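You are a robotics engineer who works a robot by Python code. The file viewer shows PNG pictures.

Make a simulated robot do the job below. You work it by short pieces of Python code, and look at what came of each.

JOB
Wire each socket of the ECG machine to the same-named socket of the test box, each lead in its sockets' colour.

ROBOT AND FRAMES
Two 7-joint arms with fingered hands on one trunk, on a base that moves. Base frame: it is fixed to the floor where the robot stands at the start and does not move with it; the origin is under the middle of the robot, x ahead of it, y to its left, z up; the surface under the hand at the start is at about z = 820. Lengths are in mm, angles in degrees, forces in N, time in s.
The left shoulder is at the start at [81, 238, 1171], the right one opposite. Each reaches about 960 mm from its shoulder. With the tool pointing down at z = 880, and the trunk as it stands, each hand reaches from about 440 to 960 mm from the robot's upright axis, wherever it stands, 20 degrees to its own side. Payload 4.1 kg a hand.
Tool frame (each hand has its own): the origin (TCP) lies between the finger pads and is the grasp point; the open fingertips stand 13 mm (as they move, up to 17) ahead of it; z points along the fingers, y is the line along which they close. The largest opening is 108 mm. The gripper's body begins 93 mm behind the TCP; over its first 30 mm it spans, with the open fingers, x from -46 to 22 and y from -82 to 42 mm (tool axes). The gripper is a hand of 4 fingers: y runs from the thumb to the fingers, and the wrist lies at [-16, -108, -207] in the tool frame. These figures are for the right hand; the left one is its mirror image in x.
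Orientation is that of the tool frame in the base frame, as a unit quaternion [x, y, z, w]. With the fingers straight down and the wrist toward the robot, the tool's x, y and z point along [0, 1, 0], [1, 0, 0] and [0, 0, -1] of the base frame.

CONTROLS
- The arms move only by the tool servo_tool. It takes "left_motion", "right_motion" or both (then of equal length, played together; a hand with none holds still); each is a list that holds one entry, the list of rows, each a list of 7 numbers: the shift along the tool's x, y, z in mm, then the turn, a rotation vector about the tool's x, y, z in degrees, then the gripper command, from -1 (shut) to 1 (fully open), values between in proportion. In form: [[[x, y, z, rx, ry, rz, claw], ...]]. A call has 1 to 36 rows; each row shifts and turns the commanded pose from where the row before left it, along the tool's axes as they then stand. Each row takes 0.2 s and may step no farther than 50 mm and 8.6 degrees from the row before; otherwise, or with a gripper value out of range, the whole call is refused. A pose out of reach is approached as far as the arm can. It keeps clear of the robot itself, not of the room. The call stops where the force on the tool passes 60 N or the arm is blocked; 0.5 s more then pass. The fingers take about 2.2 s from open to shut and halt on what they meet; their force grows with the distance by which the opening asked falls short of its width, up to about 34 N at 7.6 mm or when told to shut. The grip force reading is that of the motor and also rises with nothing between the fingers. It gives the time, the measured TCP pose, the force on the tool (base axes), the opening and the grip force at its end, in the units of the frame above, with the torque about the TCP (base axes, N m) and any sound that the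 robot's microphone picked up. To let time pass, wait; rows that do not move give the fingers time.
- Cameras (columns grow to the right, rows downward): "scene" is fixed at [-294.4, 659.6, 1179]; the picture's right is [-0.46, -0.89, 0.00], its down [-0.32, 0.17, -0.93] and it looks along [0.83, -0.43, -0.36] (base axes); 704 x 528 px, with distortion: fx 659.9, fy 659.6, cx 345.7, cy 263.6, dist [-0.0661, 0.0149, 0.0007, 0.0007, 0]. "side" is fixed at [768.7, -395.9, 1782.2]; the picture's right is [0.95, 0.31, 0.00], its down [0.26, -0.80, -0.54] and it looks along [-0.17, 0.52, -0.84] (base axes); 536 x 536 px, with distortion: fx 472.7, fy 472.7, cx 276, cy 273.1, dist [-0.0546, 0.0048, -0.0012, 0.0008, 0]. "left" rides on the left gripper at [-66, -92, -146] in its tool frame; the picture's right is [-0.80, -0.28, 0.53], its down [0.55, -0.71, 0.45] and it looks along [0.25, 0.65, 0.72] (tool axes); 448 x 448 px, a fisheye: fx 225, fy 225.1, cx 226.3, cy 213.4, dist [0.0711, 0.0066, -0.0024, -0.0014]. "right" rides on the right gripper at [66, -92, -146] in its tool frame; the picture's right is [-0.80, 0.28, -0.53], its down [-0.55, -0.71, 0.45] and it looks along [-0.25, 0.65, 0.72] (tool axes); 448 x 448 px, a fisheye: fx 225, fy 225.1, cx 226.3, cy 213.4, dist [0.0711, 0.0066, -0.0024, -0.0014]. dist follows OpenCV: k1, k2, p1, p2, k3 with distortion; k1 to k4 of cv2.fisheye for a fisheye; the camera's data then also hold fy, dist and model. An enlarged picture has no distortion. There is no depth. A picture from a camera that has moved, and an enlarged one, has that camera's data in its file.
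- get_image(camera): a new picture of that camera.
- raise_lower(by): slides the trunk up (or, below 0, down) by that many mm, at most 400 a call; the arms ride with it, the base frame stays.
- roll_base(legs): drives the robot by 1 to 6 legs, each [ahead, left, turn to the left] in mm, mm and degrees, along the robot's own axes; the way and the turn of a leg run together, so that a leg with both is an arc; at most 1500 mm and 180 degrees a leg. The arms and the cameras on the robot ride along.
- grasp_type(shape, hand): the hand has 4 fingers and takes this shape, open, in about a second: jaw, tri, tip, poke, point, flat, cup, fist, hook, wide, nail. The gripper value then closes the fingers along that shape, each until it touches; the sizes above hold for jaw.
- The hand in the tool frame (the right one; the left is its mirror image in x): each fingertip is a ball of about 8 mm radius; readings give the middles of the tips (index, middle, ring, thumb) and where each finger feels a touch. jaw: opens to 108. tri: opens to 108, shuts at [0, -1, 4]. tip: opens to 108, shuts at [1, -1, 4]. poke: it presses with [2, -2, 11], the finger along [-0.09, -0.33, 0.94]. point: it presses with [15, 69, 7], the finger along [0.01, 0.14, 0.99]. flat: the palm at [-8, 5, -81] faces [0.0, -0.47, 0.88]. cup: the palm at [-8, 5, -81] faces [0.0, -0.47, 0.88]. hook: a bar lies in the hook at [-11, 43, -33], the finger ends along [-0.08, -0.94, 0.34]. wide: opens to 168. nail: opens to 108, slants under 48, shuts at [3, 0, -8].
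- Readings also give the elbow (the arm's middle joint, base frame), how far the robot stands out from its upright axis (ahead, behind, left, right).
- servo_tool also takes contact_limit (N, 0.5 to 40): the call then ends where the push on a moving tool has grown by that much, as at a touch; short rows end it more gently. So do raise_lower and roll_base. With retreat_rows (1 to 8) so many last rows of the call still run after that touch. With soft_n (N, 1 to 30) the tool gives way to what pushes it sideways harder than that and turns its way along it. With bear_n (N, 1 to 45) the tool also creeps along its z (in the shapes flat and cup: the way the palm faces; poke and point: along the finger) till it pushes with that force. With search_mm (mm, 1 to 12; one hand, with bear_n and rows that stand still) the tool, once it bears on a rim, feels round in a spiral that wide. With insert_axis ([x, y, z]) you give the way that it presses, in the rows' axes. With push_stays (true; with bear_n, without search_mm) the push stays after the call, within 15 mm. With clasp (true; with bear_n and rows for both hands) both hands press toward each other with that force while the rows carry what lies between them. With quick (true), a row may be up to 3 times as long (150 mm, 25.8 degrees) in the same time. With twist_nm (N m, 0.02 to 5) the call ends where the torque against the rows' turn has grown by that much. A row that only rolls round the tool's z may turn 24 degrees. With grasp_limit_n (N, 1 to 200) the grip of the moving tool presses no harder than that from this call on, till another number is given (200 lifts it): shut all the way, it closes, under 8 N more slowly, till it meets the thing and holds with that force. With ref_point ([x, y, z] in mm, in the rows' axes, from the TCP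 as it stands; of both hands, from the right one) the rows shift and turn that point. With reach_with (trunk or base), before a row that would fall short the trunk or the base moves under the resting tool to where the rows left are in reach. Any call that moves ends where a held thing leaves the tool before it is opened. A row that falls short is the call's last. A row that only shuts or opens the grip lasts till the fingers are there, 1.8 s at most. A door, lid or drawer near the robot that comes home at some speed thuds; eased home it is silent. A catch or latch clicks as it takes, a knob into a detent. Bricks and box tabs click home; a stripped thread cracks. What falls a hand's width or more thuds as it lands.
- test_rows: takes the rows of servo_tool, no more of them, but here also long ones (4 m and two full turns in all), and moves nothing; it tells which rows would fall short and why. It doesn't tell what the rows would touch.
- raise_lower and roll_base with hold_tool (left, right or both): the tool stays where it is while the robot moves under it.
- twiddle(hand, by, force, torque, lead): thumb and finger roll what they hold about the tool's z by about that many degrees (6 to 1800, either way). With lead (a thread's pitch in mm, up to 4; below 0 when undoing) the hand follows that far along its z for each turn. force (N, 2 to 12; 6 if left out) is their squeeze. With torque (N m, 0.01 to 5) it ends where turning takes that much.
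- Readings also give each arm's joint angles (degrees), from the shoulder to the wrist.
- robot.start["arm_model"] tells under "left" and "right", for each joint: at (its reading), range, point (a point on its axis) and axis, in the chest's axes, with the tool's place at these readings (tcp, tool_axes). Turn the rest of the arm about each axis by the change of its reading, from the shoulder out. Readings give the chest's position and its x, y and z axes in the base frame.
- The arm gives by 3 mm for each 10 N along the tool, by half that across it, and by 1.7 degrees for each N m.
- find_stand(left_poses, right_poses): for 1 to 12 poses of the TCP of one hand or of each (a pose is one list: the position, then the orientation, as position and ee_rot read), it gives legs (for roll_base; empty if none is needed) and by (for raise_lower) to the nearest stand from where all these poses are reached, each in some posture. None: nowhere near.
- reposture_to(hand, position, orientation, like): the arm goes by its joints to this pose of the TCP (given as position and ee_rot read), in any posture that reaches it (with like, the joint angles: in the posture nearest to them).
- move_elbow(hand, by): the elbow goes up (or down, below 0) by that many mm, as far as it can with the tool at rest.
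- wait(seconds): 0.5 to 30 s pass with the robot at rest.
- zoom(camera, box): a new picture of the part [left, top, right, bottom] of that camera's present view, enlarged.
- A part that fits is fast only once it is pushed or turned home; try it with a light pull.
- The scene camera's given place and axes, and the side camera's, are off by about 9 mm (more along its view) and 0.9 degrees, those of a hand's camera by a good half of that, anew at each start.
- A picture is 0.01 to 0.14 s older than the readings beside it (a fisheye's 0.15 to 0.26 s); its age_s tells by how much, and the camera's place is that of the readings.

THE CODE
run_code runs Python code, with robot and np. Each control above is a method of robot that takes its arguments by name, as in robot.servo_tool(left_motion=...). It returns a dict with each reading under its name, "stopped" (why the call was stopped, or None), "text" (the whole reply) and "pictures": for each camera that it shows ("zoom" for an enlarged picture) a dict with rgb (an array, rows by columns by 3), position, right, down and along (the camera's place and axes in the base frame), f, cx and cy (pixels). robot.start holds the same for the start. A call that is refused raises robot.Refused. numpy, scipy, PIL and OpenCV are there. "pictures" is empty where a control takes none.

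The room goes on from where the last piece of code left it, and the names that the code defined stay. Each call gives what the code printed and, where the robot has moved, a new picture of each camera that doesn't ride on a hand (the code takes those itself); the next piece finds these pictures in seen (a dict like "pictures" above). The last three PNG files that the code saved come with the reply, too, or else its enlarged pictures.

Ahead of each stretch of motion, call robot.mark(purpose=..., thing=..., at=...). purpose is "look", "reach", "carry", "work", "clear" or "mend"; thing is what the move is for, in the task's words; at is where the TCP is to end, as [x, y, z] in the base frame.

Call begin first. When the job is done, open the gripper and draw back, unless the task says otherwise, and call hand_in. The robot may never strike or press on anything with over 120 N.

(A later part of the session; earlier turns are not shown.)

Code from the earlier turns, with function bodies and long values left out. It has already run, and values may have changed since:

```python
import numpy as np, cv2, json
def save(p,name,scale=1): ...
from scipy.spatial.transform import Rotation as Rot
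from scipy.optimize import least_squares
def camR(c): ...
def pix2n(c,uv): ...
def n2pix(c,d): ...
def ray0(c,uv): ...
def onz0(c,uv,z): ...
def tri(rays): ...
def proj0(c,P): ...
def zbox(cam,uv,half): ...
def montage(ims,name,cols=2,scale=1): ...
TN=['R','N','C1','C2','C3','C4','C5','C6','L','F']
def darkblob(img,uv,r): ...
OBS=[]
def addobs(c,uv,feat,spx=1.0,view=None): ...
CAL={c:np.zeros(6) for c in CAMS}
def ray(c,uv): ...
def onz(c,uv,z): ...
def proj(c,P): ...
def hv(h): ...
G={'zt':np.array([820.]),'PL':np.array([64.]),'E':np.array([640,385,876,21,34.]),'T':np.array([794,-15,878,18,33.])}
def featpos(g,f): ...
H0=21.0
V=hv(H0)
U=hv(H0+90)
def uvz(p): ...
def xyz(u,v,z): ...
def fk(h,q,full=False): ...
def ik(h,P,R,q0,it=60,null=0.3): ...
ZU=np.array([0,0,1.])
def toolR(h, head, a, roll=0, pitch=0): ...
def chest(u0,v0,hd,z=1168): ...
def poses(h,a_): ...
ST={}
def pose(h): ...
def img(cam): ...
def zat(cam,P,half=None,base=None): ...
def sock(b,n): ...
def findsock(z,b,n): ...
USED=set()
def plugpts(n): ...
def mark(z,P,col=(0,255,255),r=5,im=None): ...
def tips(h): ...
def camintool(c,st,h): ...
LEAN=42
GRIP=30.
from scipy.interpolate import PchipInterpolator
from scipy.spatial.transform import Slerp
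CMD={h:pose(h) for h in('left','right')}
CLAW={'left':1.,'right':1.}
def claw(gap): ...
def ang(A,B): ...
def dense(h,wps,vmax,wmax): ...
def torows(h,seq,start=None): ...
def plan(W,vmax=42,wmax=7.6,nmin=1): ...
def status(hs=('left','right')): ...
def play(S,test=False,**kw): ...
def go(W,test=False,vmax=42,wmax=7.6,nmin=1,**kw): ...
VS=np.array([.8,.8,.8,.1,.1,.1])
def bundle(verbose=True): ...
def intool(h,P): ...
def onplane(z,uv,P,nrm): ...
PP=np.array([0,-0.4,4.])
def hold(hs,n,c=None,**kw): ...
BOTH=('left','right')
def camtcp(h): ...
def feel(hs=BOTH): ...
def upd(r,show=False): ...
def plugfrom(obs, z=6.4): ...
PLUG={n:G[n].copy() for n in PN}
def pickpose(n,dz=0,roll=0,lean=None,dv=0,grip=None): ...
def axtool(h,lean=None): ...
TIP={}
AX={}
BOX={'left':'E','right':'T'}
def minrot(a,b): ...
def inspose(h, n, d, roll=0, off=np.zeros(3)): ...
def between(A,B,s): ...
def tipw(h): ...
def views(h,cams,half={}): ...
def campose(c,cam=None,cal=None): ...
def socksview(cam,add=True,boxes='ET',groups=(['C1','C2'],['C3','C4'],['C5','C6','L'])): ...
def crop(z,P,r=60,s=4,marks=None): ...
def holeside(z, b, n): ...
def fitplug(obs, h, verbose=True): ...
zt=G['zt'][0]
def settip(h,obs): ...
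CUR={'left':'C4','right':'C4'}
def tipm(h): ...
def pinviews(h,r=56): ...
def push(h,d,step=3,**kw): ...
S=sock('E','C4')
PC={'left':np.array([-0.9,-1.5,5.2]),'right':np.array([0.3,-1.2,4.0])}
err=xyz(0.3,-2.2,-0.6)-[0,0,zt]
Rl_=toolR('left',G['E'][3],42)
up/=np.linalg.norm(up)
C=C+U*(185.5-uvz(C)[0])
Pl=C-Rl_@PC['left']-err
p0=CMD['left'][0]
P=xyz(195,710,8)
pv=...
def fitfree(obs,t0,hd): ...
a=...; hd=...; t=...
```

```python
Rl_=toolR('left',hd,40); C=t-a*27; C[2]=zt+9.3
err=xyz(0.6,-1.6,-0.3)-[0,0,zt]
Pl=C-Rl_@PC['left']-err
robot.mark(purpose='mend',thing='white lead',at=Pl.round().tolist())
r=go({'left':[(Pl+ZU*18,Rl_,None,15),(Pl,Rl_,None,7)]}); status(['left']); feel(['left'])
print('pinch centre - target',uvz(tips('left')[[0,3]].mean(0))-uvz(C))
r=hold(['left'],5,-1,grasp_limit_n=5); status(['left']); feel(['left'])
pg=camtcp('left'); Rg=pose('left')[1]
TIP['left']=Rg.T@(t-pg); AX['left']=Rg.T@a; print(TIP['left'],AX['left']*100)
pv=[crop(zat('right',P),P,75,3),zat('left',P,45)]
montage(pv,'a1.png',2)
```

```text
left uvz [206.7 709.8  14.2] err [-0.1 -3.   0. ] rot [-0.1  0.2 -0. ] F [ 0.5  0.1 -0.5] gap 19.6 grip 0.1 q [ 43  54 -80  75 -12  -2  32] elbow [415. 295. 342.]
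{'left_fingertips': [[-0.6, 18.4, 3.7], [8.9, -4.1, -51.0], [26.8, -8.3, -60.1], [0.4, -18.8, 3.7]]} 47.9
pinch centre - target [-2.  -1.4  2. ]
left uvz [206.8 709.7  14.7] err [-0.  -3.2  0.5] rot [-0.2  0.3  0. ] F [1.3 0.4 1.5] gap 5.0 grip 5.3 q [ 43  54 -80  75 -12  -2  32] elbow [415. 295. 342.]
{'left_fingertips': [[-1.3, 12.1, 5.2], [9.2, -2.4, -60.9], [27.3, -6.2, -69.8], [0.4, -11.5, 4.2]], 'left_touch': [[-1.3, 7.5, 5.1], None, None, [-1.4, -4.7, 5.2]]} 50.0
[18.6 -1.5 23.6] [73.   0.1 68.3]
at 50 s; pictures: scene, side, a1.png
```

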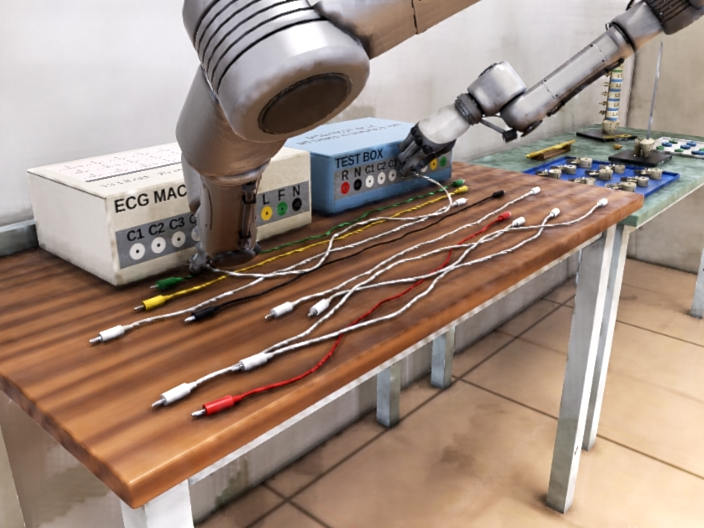

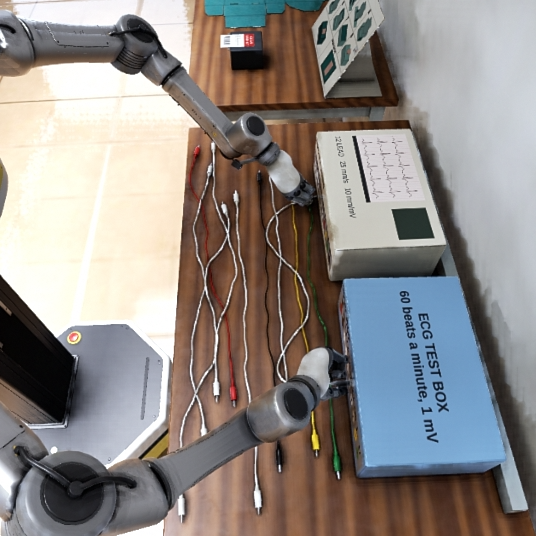

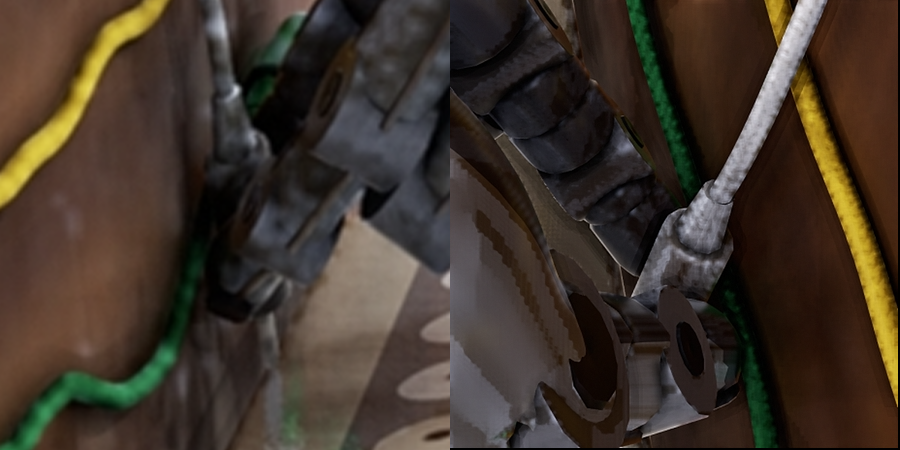

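```python
TIP['left']=TIP['left']+np.array([0,2.5,0])
robot.mark(purpose='carry',thing='white lead',at=inspose('left','C4',6)[0].round().tolist())
Pl,Rl_=inspose('left','C4',6)
r=go({'left':[(CMD['left'][0]+ZU*14-V*5,CMD['left'][1],None,10),(Pl,Rl_,None,16)]}); status(['left']); feel(['left'])
def insviews(h):
    o='left' if h=='right' else 'right'; t=tipw(h)[0]
    socksview(o,boxes=BOX[h]); viewfit(o)
    return [crop(zat('side',t),t-V*4,56),crop(zat(o,t),t-V*4,56),zat(h,CMD[h][0]+V*12)]
def viewfit(cam):
    v=cam+str(ST['time']); ob=[o for o in OBS if o['view']==v]
    if not ob: return
    F=np.array([featpos(G,o['feat']) for o in ob])
    def f(x):
        k=CAL[cam]+x; dR=Rot.from_rotvec(np.radians(k[3:])).as_matrix(); r=[]
        for o,P in zip(ob,F):
            q=dR@(o['R']@(P-o['pos'])-k[:3]); r+=list((q/np.linalg.norm(q)-o['d'])/o['s'])
        return np.r_[r,x/VS]
    G['v'+v]=least_squares(f,np.zeros(6),loss='soft_l1',f_scale=2).x
IV=insviews('left')
montage([mark(z,np.r_[tipw('left'),[sock('E','C4')]],r=3) for z in IV],'a1.png',3)
```

```text
left uvz [187.9 699.8  54.7] err [ 0.6 -3.2 -0.3] rot [-0.1  0.  -0. ] F [0.6 1.1 0. ] gap 4.6 grip 4.8 q [ 46  58 -80  76 -15  13  25] elbow [433. 297. 369.]
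{'left_fingertips': [[-0.8, 12.8, 5.3], [8.9, -1.9, -61.3], [27.3, -6.2, -69.8], [-1.7, -11.7, 3.5]], 'left_touch': [[-1.1, 7.0, 4.4], None, None, [-0.7, -4.1, 4.3]]} 51.5
right EC4:-2.5,1.0 EC5:-1.7,0.7 EC6:-1.6,0.7 EL:-1.7,0.8
at 51 s; pictures: scene, side, a1.png
```

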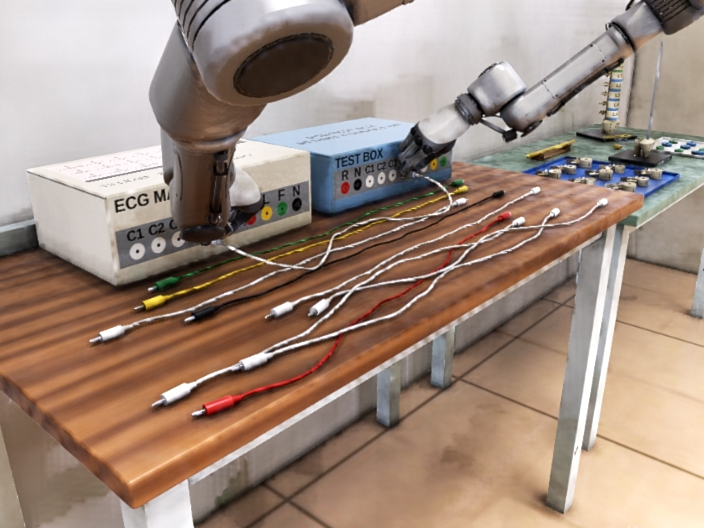

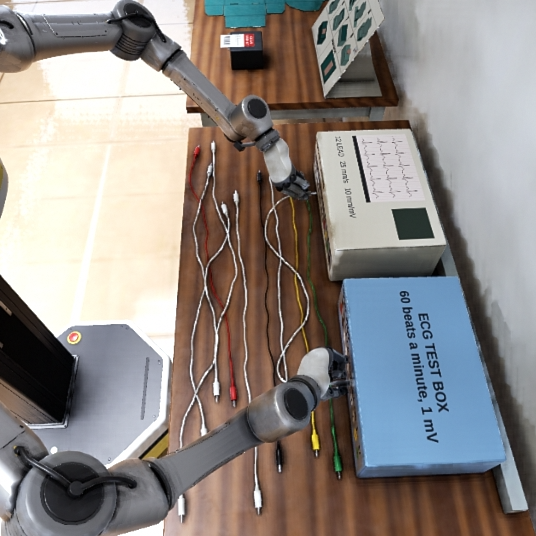

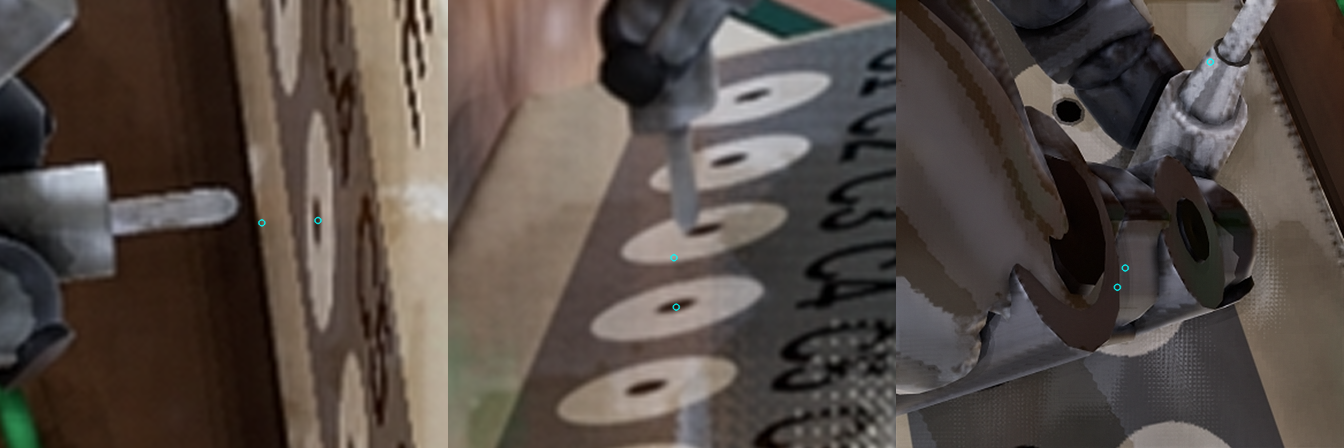

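```python
def ob(IV,ts,bs,to,bo,e=None):
    o=[(IV[0],ts,0,.3),(IV[0],bs,14,.4),(IV[1],to,0,.3),(IV[1],bo,14,.4)]
    o=[x for x in o if x[1] is not None]
    if e: o.append((IV[2],e,52.1,1.2))
    return o
settip('left',ob(IV,(238,203),(106,220),(240,232),(226,124),(337,52)))
def angles(h):
    T=ST.get(h+'_touch'); F=ST[h+'_fingertips']; up=axtool(h)[1]; o=[]
    for i in(0,3):
        if T and T[i]: d=np.array(T[i])-F[i]; o.append(int(round(np.degrees(np.arctan2(-d@up,abs(d[1]))))))
        else: o.append(None)
    return o
def brief(h):
    print(h,'t',ST['time'],'tip',uvz(camtcp(h)+pose(h)[1]@TIP[h])-uvz(sock(BOX[h],CUR[h])),'F',np.array([U,V,ZU])@ST[h+'_ft_force'],'grip',ST[h+'_grasp_force'],'ang',angles(h),'tips',ST[h+'_fingertips'][0],ST[h+'_fingertips'][3],HEARD[-1] if HEARD and HEARD[-1][0]==ST['time'] else '')
HEARD=[]
_upd=upd
def upd(r,show=False):
    ST.pop('heard',None); _upd(r,show)
    if r.get('heard'): HEARD.append((r['time'],r['heard']))
    return r
robot.mark(purpose='work',thing='white lead into C4',at=inspose('left','C4',-14)[0].round().tolist())
r=go({'left':[(*inspose('left','C4',3),None,4),(*inspose('left','C4',-4),None,3)]},grasp_limit_n=8); brief('left')
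montage(pinviews('left'),'a1.png',2)
```

```text
left tip-plan uvz [ 1.  -2.3  2. ] yaw,pitch [1.4 5.1] res 2.0
  tip to hole uvz [ 1.  -8.3  2. ]
left t 52.9 tip [ 0.2  3.1 -0.6] F [-0.5 -2.  -0.4] grip 7.9 ang [-4, 12] tips [-0.9, 12.4, 5.5] [-0.4, -10.2, 4.4]
at 53 s; pictures: scene, side, a1.png
```

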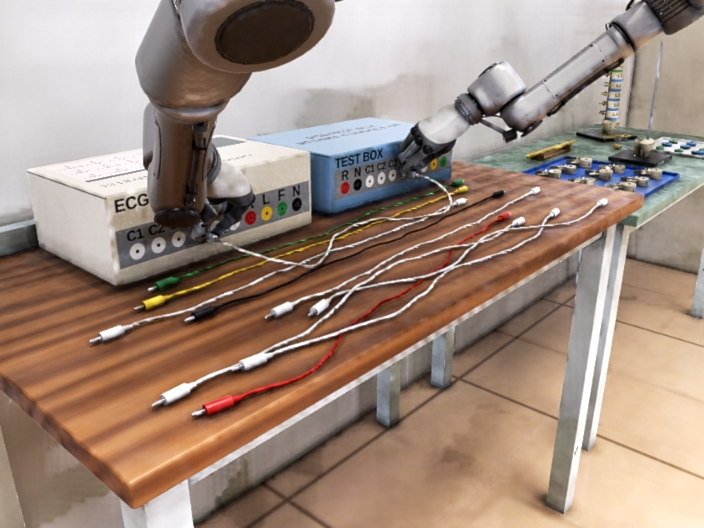

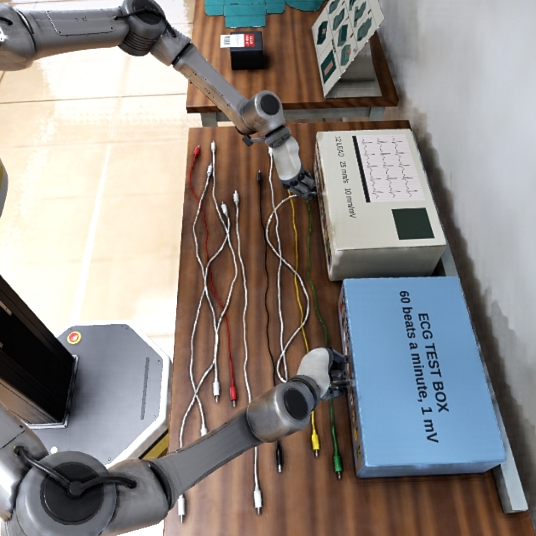

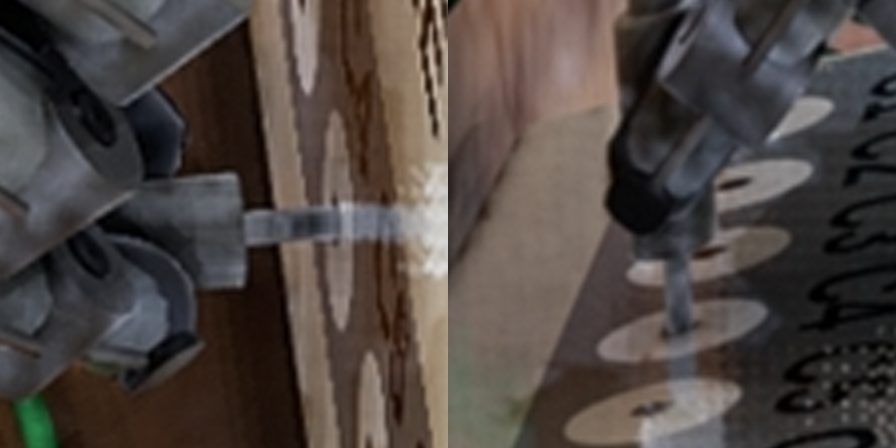

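```python
for i in range(5):
    r=push('left',3.5,3.5); brief('left')
    an=angles('left')
    if r.get('heard') or None in an or np.mean(an)>30: break
montage(pinviews('left'),'a1.png',2)
```

```text
left t 53.8 tip [ 1.3  5.7 -0.2] F [ 1.6 -2.4  0.2] grip 7.7 ang [-1, 9] tips [-0.9, 12.4, 5.5] [-0.4, -10.2, 4.4] 
left t 54.7 tip [0.7 8.2 0.2] F [ 0.4 -7.  -0.1] grip 8.0 ang [2, 5] tips [-0.9, 12.4, 5.5] [-0.4, -10.2, 4.4] 
left t 55.6 tip [ 0.6  9.3 -0.2] F [  1.8 -10.5   0.7] grip 8.6 ang [0, 7] tips [-0.9, 12.4, 5.5] [-0.4, -10.2, 4.4] 
left t 56.5 tip [ 0.5 13.7 -0.7] F [  1.7 -10.4   0.6] grip 8.5 ang [-4, 10] tips [-0.9, 12.4, 5.5] [-0.4, -10.2, 4.4] (56.5, 'snap')
at 56 s; pictures: scene, side, a1.png
```

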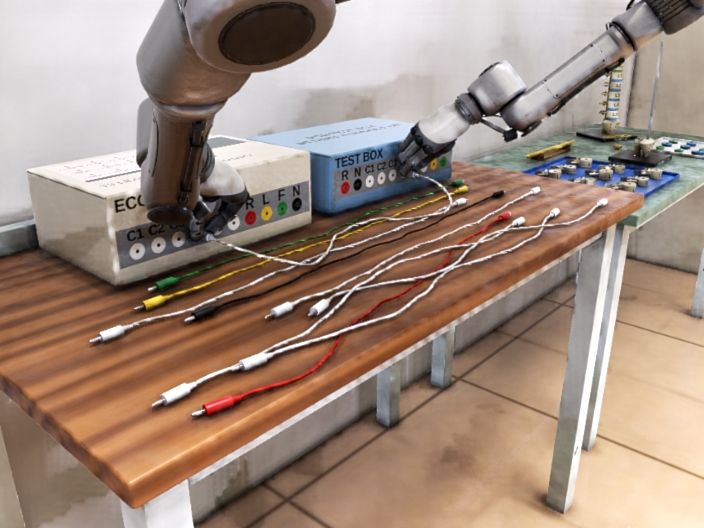

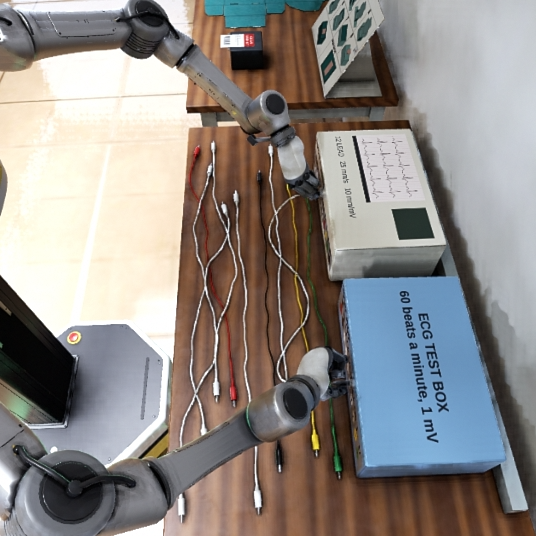

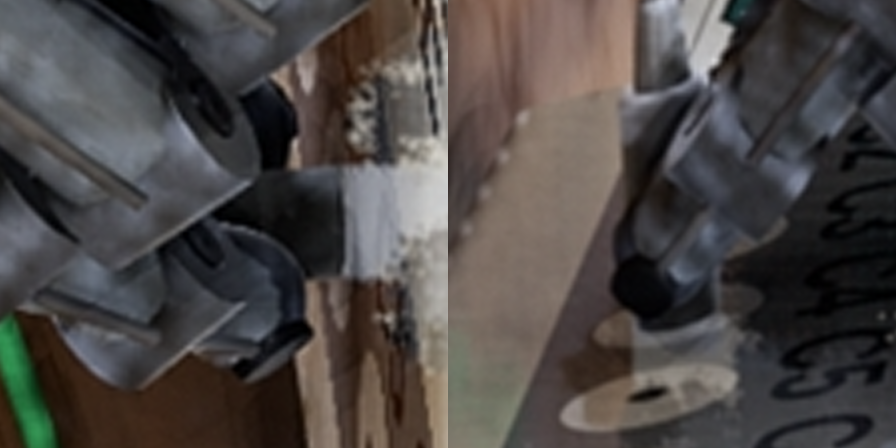

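```python
r=push('left',-6,3); brief('left')
USED|={('E','C4'),('T','C4')}
robot.mark(purpose='clear',thing='white lead',at=(CMD['left'][0]+ZU*25-V*15).round().tolist())
r=play({'left':[(CMD['left'][0]+V*1.5,CMD['left'][1],claw(17))]*3}); status(['left']); feel(['left'])
def approach(names,gap=19,dv={},dz=42,back=8):
    W={}
    for h,n in names.items():
        P,R=pickpose(n,dv=dv.get(h,0)); p0,R0=CMD[h]; pre=P+ZU*dz-V*back
        w1=p0+ZU*26-V*12
        mid=(w1+pre)/2; mid[2]=zt+112; mid=mid+V*(min(uvz(mid)[1],668)-uvz(mid)[1])
        W[h]=[(w1,R0,CLAW[h],16),(mid,between(R0,R,0.55),claw(gap)),(pre,R,claw(gap))]
    robot.mark(purpose='reach',thing=NAME[n[0]],at=P.round().tolist())
    return W
NAME={k:'white lead' for k in 'ABCDEG'}; NAME.update(F='green lead',L='yellow lead',N='black lead',R='red lead')
W=approach({'left':'Fl','right':'Fr'},gap=41,dv={'left':-13,'right':-13},back=5)
r=go(W); status(); feel()
def plugpts(n): x=PLUG[n]; t=np.array([x[0],x[1],zt+6.4]); return np.array([t,t-hv(x[2])*52.1])
def previews(names,half=52):
    out=[]
    for h,n in names.items(): out.append(zat(h,plugpts(n).mean(0),half))
    for h,n in names.items():
        P=plugpts(n).mean(0); out.append(crop(zat('scene',P+ZU*10),P+ZU*8,150 if h=='left' else 112,1) if False else zat('scene',P+ZU*25))
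    return out
NM={'left':'Fl','right':'Fr'}; PV=previews(NM); AP=np.concatenate([plugpts(n) for n in NM.values()])
montage([mark(z,AP,r=3) for z in PV[:2]],'a1.png',2); montage([mark(z,AP,r=3) for z in PV[2:]],'a2.png',2)
```

```text
left t 57.6 tip [-0.  13.1  0.6] F [ 1.4  2.6 -0.3] grip 7.9 ang [4, 4] tips [-0.9, 12.4, 5.5] [-1.1, -11.0, 4.4] 
left uvz [186.9 723.6  54.5] err [ 0.  -1.6 -0.9] rot [-0.3 -0.1 -0.1] F [ 0.7  0.4 -0.2] gap 17.8 grip 0.0 q [ 53  55 -88  68 -13  21  30] elbow [408. 328. 384.]
{'left_fingertips': [[-0.3, 16.8, 4.0], [8.9, -5.1, -56.7], [26.4, -7.7, -62.5], [0.8, -17.4, 2.0]]} 58.8
left uvz [272.5 683.2  52.2] err [-0.8 -2.1 -0.4] rot [-0.  -0.1  0. ] F [ 0.3  0.2 -0.3] gap 38.2 grip 0.1 q [ 59  48 -96  88  17 -77  70] elbow [365. 367. 382.]
right uvz [-457.6  687.6   51.3] err [ 1.3 -0.4 -1.3] rot [ 0.1  0.3 -0.1] F [-0.6  0.2  0.6] gap 41.1 grip 0.0 q [ 42  42 -67  83   4 -78  50] elbow [-530.  310.  298.]
{'left_fingertips': [[0.2, 28.2, 5.8], [9.9, -4.5, -50.9], [27.1, -7.2, -60.4], [2.5, -29.4, 2.9]], 'right_fingertips': [[0.7, 28.1, 3.5], [-9.3, -3.6, -51.5], [-26.5, -7.5, -60.5], [-1.5, -29.3, 3.5]]} 62.3
at 62 s; pictures: scene, side, a1.png, a2.png
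```

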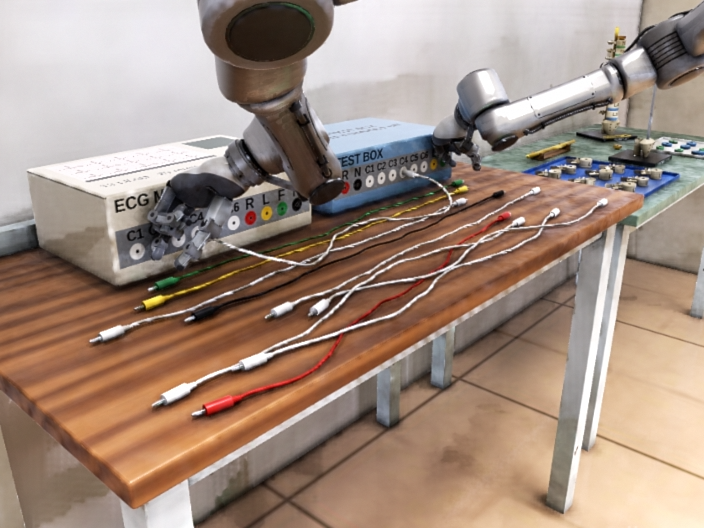

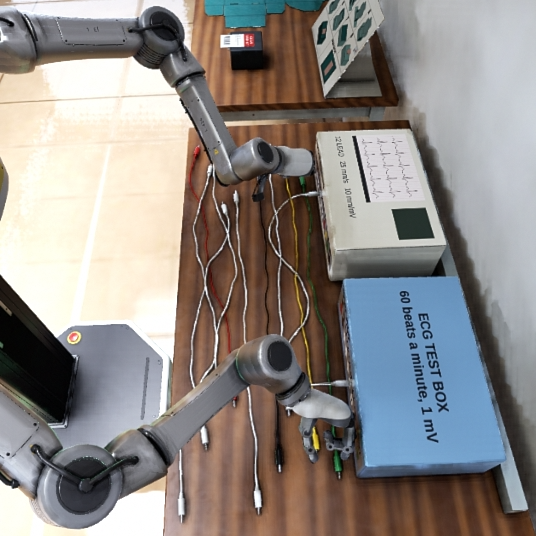

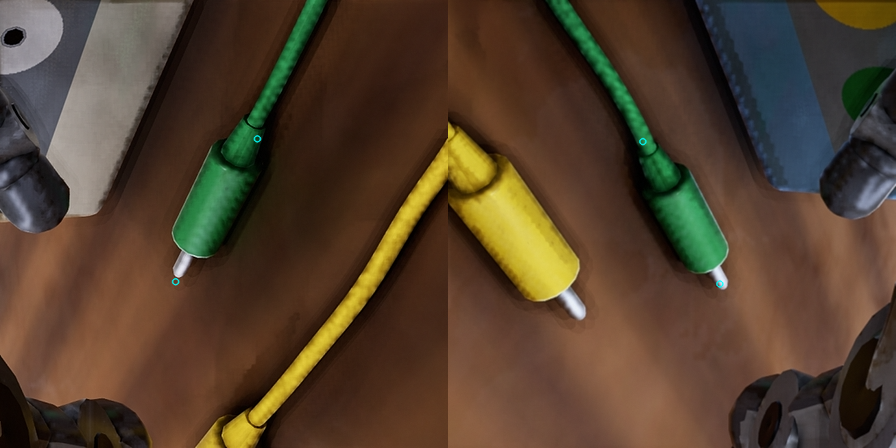

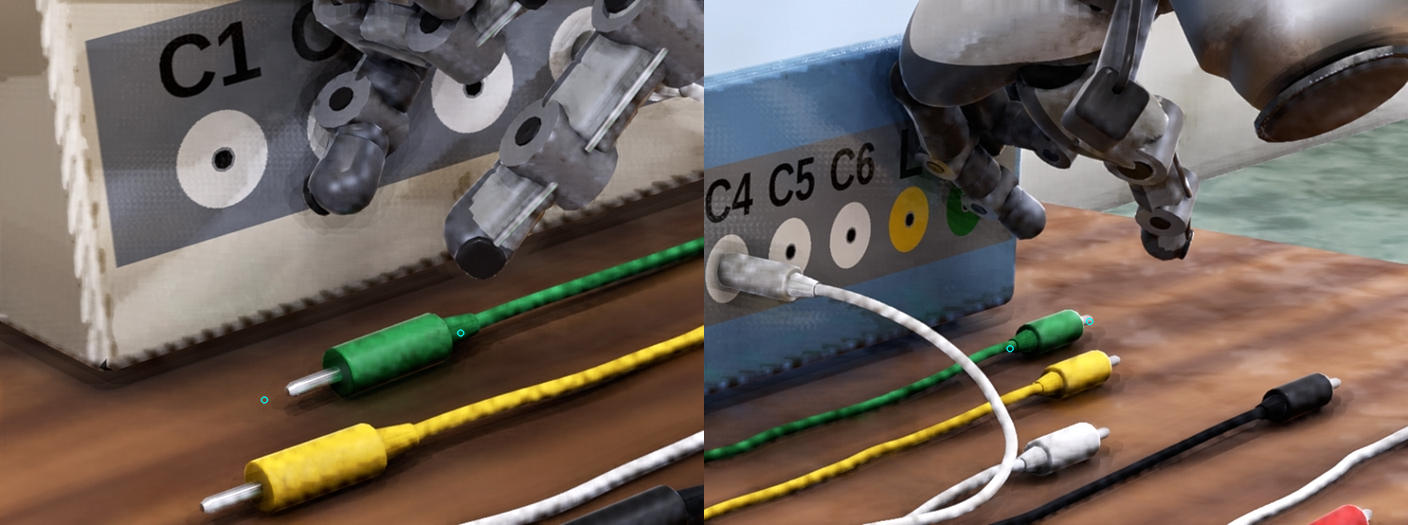

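```python
PLUG['Fl']=plugfrom([(PV[0],(178,276),(255,124)),(PV[2],(288,388),(478,320))])
PLUG['Fr']=plugfrom([(PV[1],(277,288),(200,150)),(PV[3],(388,318),(306,343))])
print('yellow l',uvz(onz(PV[0],[(260,415),(350,310),(410,210)],zt+2.3)),'Lr tip',uvz(onz(PV[1],[(135,318)],zt+6.4)))
def tl(h,q): p,R=pose(h); return p+np.array(q,float)@R.T
zs=[zat('side',pose(h)[0]+ZU*30,44) for h in BOTH]
ln=lambda h:np.array([tl(h,[x,45,z]) for x in((-10,) if h=='left' else (10,)) for z in range(-90,10,10)]+[tl(h,[x,45,z]) for x in((28,) if h=='left' else (-28,)) for z in range(-90,-20,10)])
montage([mark(z,ln(h),r=2) for z,h in zip(zs,BOTH)],'a1.png',2,1.4)
```

```text
plug [301.3 701.9   6.4] 92.1 res 1.8
plug [-495.   706.6    6.4] -90.4 res 0.8
yellow l [[302.3 664.3   2.3]
 [259.8 663.5   2.3]
 [233.9 666.8   2.3]] Lr tip [[-451.4  667.8    6.4]]
at 62 s; pictures: a1.png
```

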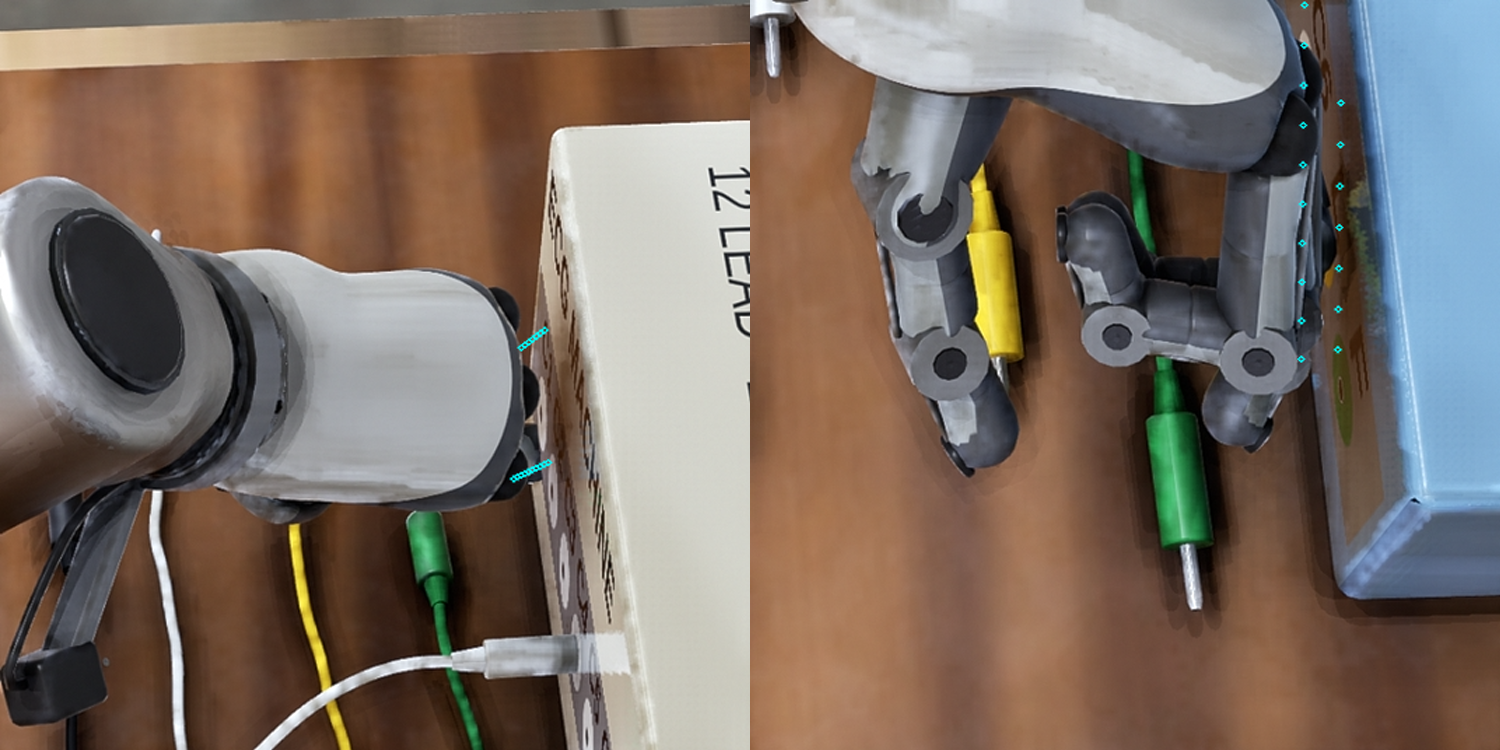

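```python
socksview('scene',False)
z=zat('side',sock('T','L'),44)
montage([mark(z,[sock('T',n) for n in TN],r=2),mark(zs[1],np.r_[tips('right'),[sock('T',n) for n in TN]],r=2)],'a1.png',2,1.4)
print(uvz(camtcp('right')),uvz(pose('right')[0]),uvz(CMD['right'][0]),PLUG['Fr'][2]-H0)
```

```text
scene EC1:0.1,0.1 EC6:0.1,0.0 EL:0.0,0.1 TC1:-0.0,0.0 TC2:0.0,0.0 TC3:0.1,0.1 TC5:0.2,-0.0 TC6:0.2,0.0 TL:0.1,0.0
[-457.8  687.6   49.4] [-457.6  687.6   51.3] [-458.9  688.    52.6] -90.44394427061198
at 62 s; pictures: a1.png
```

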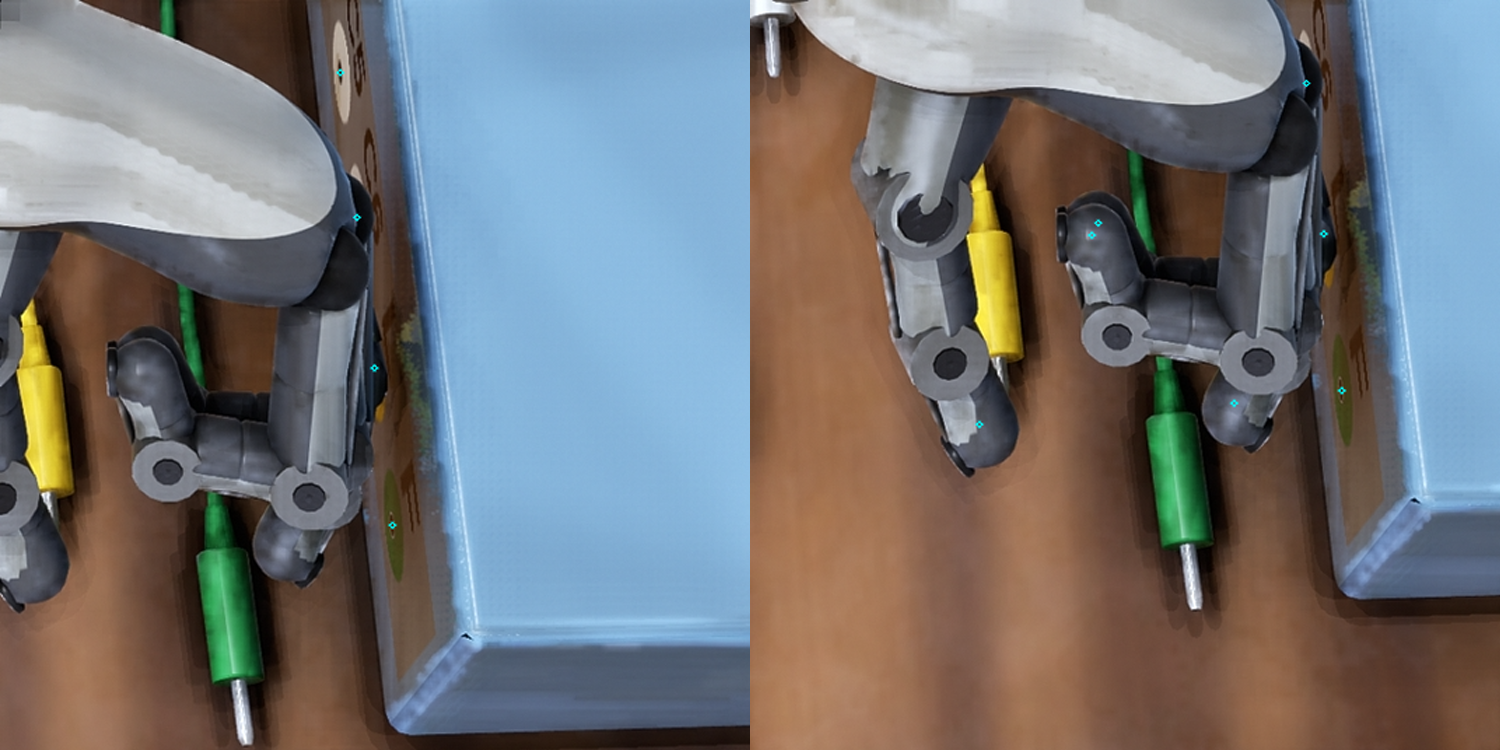

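```python
def hookpath(h,n,psi,vfin,g0=38,g1=24):
    x=PLUG[n]; s=1 if h=='right' else -1; ax=hv(x[2]); c=np.array([x[0],x[1],zt])-ax*GRIP
    Rf=toolR(h,x[2],LEAN); Ry=toolR(h,x[2]+s*psi,LEAN)
    I0=c+V*16.5+ZU*10.3; P0=I0-Ry@np.array([0,g0/2+8,4.])
    cf=c+V*(vfin-uvz(c)[1])+ZU*7.9; Pf=cf-Rf@PP
    print(h,uvz(P0),uvz(Pf))
    return [(P0+ZU*20-V*1,Ry,claw(g0),14),(P0,Ry,claw(g0),7),(Pf+ZU*2,Rf,claw(g1),4),(Pf,Rf,claw(g1-3),2)]
W={'left':hookpath('left','Fl',16,690),'right':hookpath('right','Fr',22,689)}
W['left']=[(w[0]+V*1.5,)+w[1:] for w in W['left']]
r=go(W,wmax=6,contact_limit=8) if False else go(W,wmax=6); status(); feel()
r=hold(BOTH,6,-1,grasp_limit_n=5); status(); feel(); print(angles('left'),angles('right'))
PV=[zat(h,CMD[h][0],45) for h in BOTH]+[zat('scene',CMD[h][0]+ZU*10) for h in BOTH]
montage(PV[:2],'a1.png',2); montage(PV[2:],'a2.png',2)
```

```text
left [275.2 692.7  13.3] [268.6 690.5  10.9]
right [-472.4  697.2   13.3] [-462.3  689.4   10.9]
left uvz [269.4 690.5  12. ] err [ 0.8 -1.5  1.1] rot [ 0.   0.  -0.2] F [-0.3 -0.4  2.8] gap 20.6 grip 0.1 q [ 56  42 -96  78  17 -74  72] elbow [339. 366. 352.]
right uvz [-460.8  690.    10.9] err [1.6 0.6 0. ] rot [-0.1  0.2 -0.4] F [-0.1  0.6  6.9] gap 19.8 grip 1.0 q [ 40  39 -68  75   2 -74  52] elbow [-512.  308.  279.]
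{'left_fingertips': [[-0.6, 13.5, 3.5], [8.8, -3.8, -51.7], [26.9, -8.9, -60.7], [0.4, -15.5, 1.8]], 'right_fingertips': [[1.0, 14.1, 2.5], [-9.1, -3.3, -62.9], [-27.1, -5.7, -71.2], [0.8, -12.2, 1.5]], 'left_touch': [[-3.9, 14.9, 12.6], None, None, [-3.5, -18.4, 13.2]], 'right_touch': [[3.5, 15.5, 11.1], None, None, [3.6, -14.6, 10.3]]} 65.4
left uvz [267.9 689.1  13.2] err [-0.7 -2.9  2.3] rot [-0.2  0.  -0.1] F [-0.7  1.8  5.2] gap 0.6 grip 4.9 q [ 56  42 -96  78  17 -74  72] elbow [336. 368. 356.]
right uvz [-460.1  688.4   13.6] err [ 2.3 -1.   2.7] rot [ 0.   0.3 -0.4] F [0.9 0.8 7.4] gap 11.6 grip 5.0 q [ 41  39 -68  75   2 -74  52] elbow [-512.  313.  280.]
{'left_fingertips': [[-0.4, 10.8, 6.1], [9.7, -3.7, -57.7], [27.0, -7.0, -67.3], [-1.4, -10.9, 3.9]], 'right_fingertips': [[0.7, 13.3, 4.0], [-9.3, -3.0, -60.6], [-27.3, -5.4, -68.9], [0.4, -10.4, 1.0]], 'left_touch': [[-2.6, 8.1, 8.1], None, None, [-1.0, -5.4, 5.6]], 'right_touch': [[2.9, 10.1, 7.6], None, None, [2.9, -9.8, 9.0]]} 67.2
[48, 10] [52, 85]
at 67 s; pictures: scene, side, a1.png, a2.png
```

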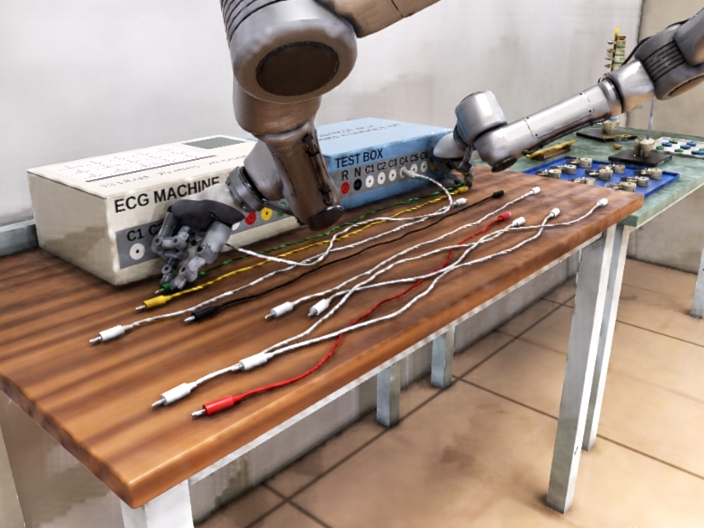

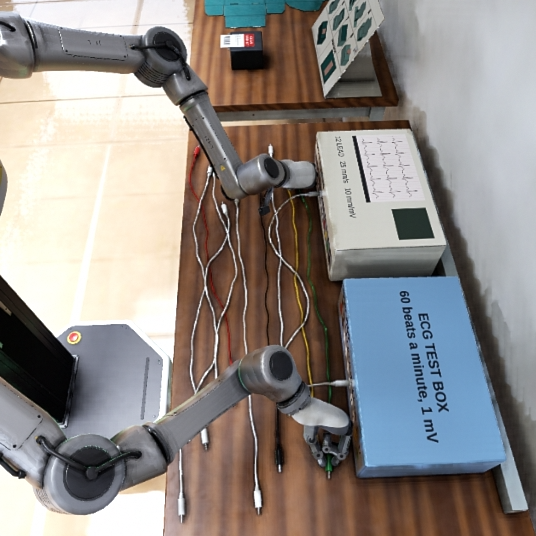

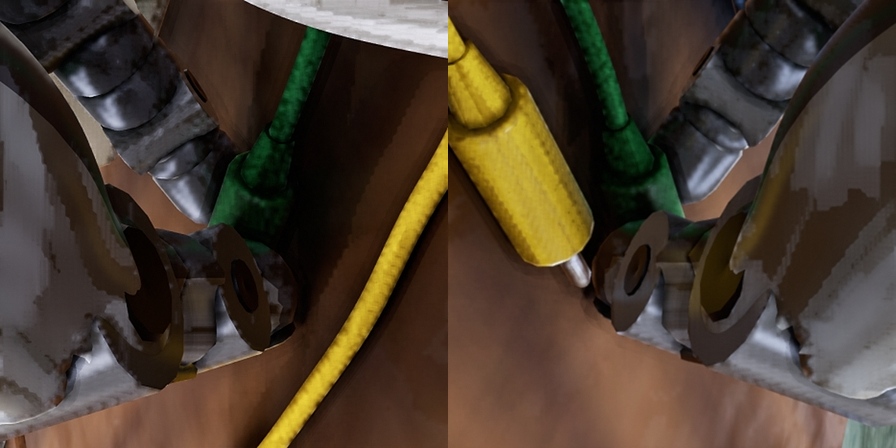

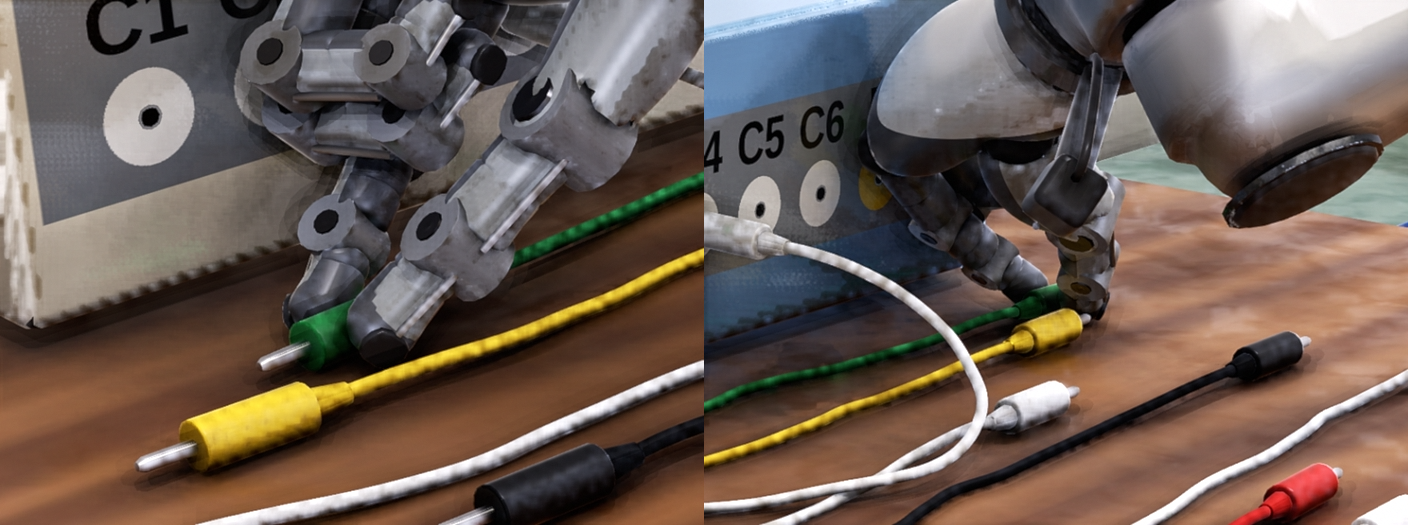

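```python
def plan(W,vmax=42,wmax=7.6,nmin=1,sync=False):
    D={}
    for h,wps in W.items():
        Ps=[CMD[h][0]]+[np.array(w[0],float) for w in wps]; Rs=[CMD[h][1]]+[w[1] for w in wps]; cs=[CLAW[h]]
        for w in wps: cs.append(w[2] if len(w)>2 and w[2] is not None else cs[-1])
        sp=[(w[3] if len(w)>3 else vmax) for w in wps]
        D[h]=[np.array([max(np.linalg.norm(Ps[i+1]-Ps[i])/sp[i],ang(Rs[i],Rs[i+1])/wmax,1e-3) for i in range(len(wps))]),Ps,Rs,cs]
    if len({len(w) for w in W.values()})==1:
        m=np.max([d[0] for d in D.values()],0)
        for d in D.values(): d[0]=m
    for h,(c,Ps,Rs,cs) in list(D.items()):
        k=np.r_[0,np.cumsum(c)]; D[h]=(k,PchipInterpolator(k,uvz(np.array(Ps))),Slerp(k,Rot.from_matrix(np.array(Rs))),cs)
    n=max(nmin,int(np.ceil(max(d[0][-1] for d in D.values())+0.5)))
    while True:
        w=np.ones(n)
        if n>=4: w[0]=w[-1]=0.6
        s=np.cumsum(w)/w.sum(); S={}
        for h,(k,pc,sl,cs) in D.items():
            t=np.minimum(s*k[-1],k[-1]); S[h]=[(xyz(*pc(x)),sl(x).as_matrix(),float(np.interp(x,k,cs))) for x in t]
        rows={h:np.array(torows(h,S[h])) for h in S}
        if all(np.linalg.norm(r[:,:3],axis=1).max()<49.5 and np.linalg.norm(r[:,3:6],axis=1).max()<8.5 for r in rows.values()): return S
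        n+=1
def resettip():
    for h in BOTH:
        a,up=axtool(h); AX[h]=a; TIP[h]=a*({'left':30.5,'right':31.5}[h])-up*({'left':8.0,'right':6.3}[h])+np.array([0,-0.5,0])
resettip(); CUR={'left':'F','right':'F'}
def carry(vias,d=9,fr=None,**kw):
    W={}
    for h,v in vias.items():
        P,R=inspose(h,CUR[h],d); R0=CMD[h][1]
        W[h]=[(xyz(*q[:3]),between(R0,R,q[3]),None,(q[4] if len(q)>4 else 40)) for q in v]+[(P,R,None,14)]
    robot.mark(purpose='carry',thing=THING,at=P.round().tolist())
    r=go(W,**kw); status(list(vias)); print([angles(h) for h in vias]); return r
THING='green lead'
r=carry({'left':[(264,686,26,0,9),(225,630,80,0.12),(125,585,115,0.45),(35,640,92,0.85),(17,680,62,1)],
         'right':[(-458,686,26,0,9),(-440,672,55,0.05),(-442,664,66,0.4),(-455,672,64,0.85),(-458,682,59,1)]})
def inscheck(hs=BOTH):
    global IVS; IVS={h:insviews(h) for h in hs}
    montage([mark(z,np.r_[tipw(h),[sock(BOX[h],CUR[h])]],r=3) for h in hs for z in IVS[h]],'a1.png',3)
inscheck()
```

```text
left uvz [ 17.1 696.7  58.5] err [ 1.2 -2.2  0.1] rot [-0.2 -0.1  0.2] F [-0.5  0.  -0.1] gap 2.5 grip 3.2 q [ 58  45 -94  80 -23  -4  45] elbow [354. 371. 377.]
right uvz [-457.7  697.9   55.6] err [-0.8 -1.3 -1.1] rot [ 0.1  0.2 -0.1] F [-0.2 -0.2  0.1] gap 8.9 grip 2.6 q [ 44  62 -80  70  -6  23  18] elbow [-619.  273.  382.]
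[[16, 23], [19, 19]]
right 
left TC1:3.6,-0.3 TC2:3.9,-0.4 TC3:4.1,-0.6 TC6:5.2,-0.2 TL:5.7,-0.4
at 72 s; pictures: scene, side, a1.png
```

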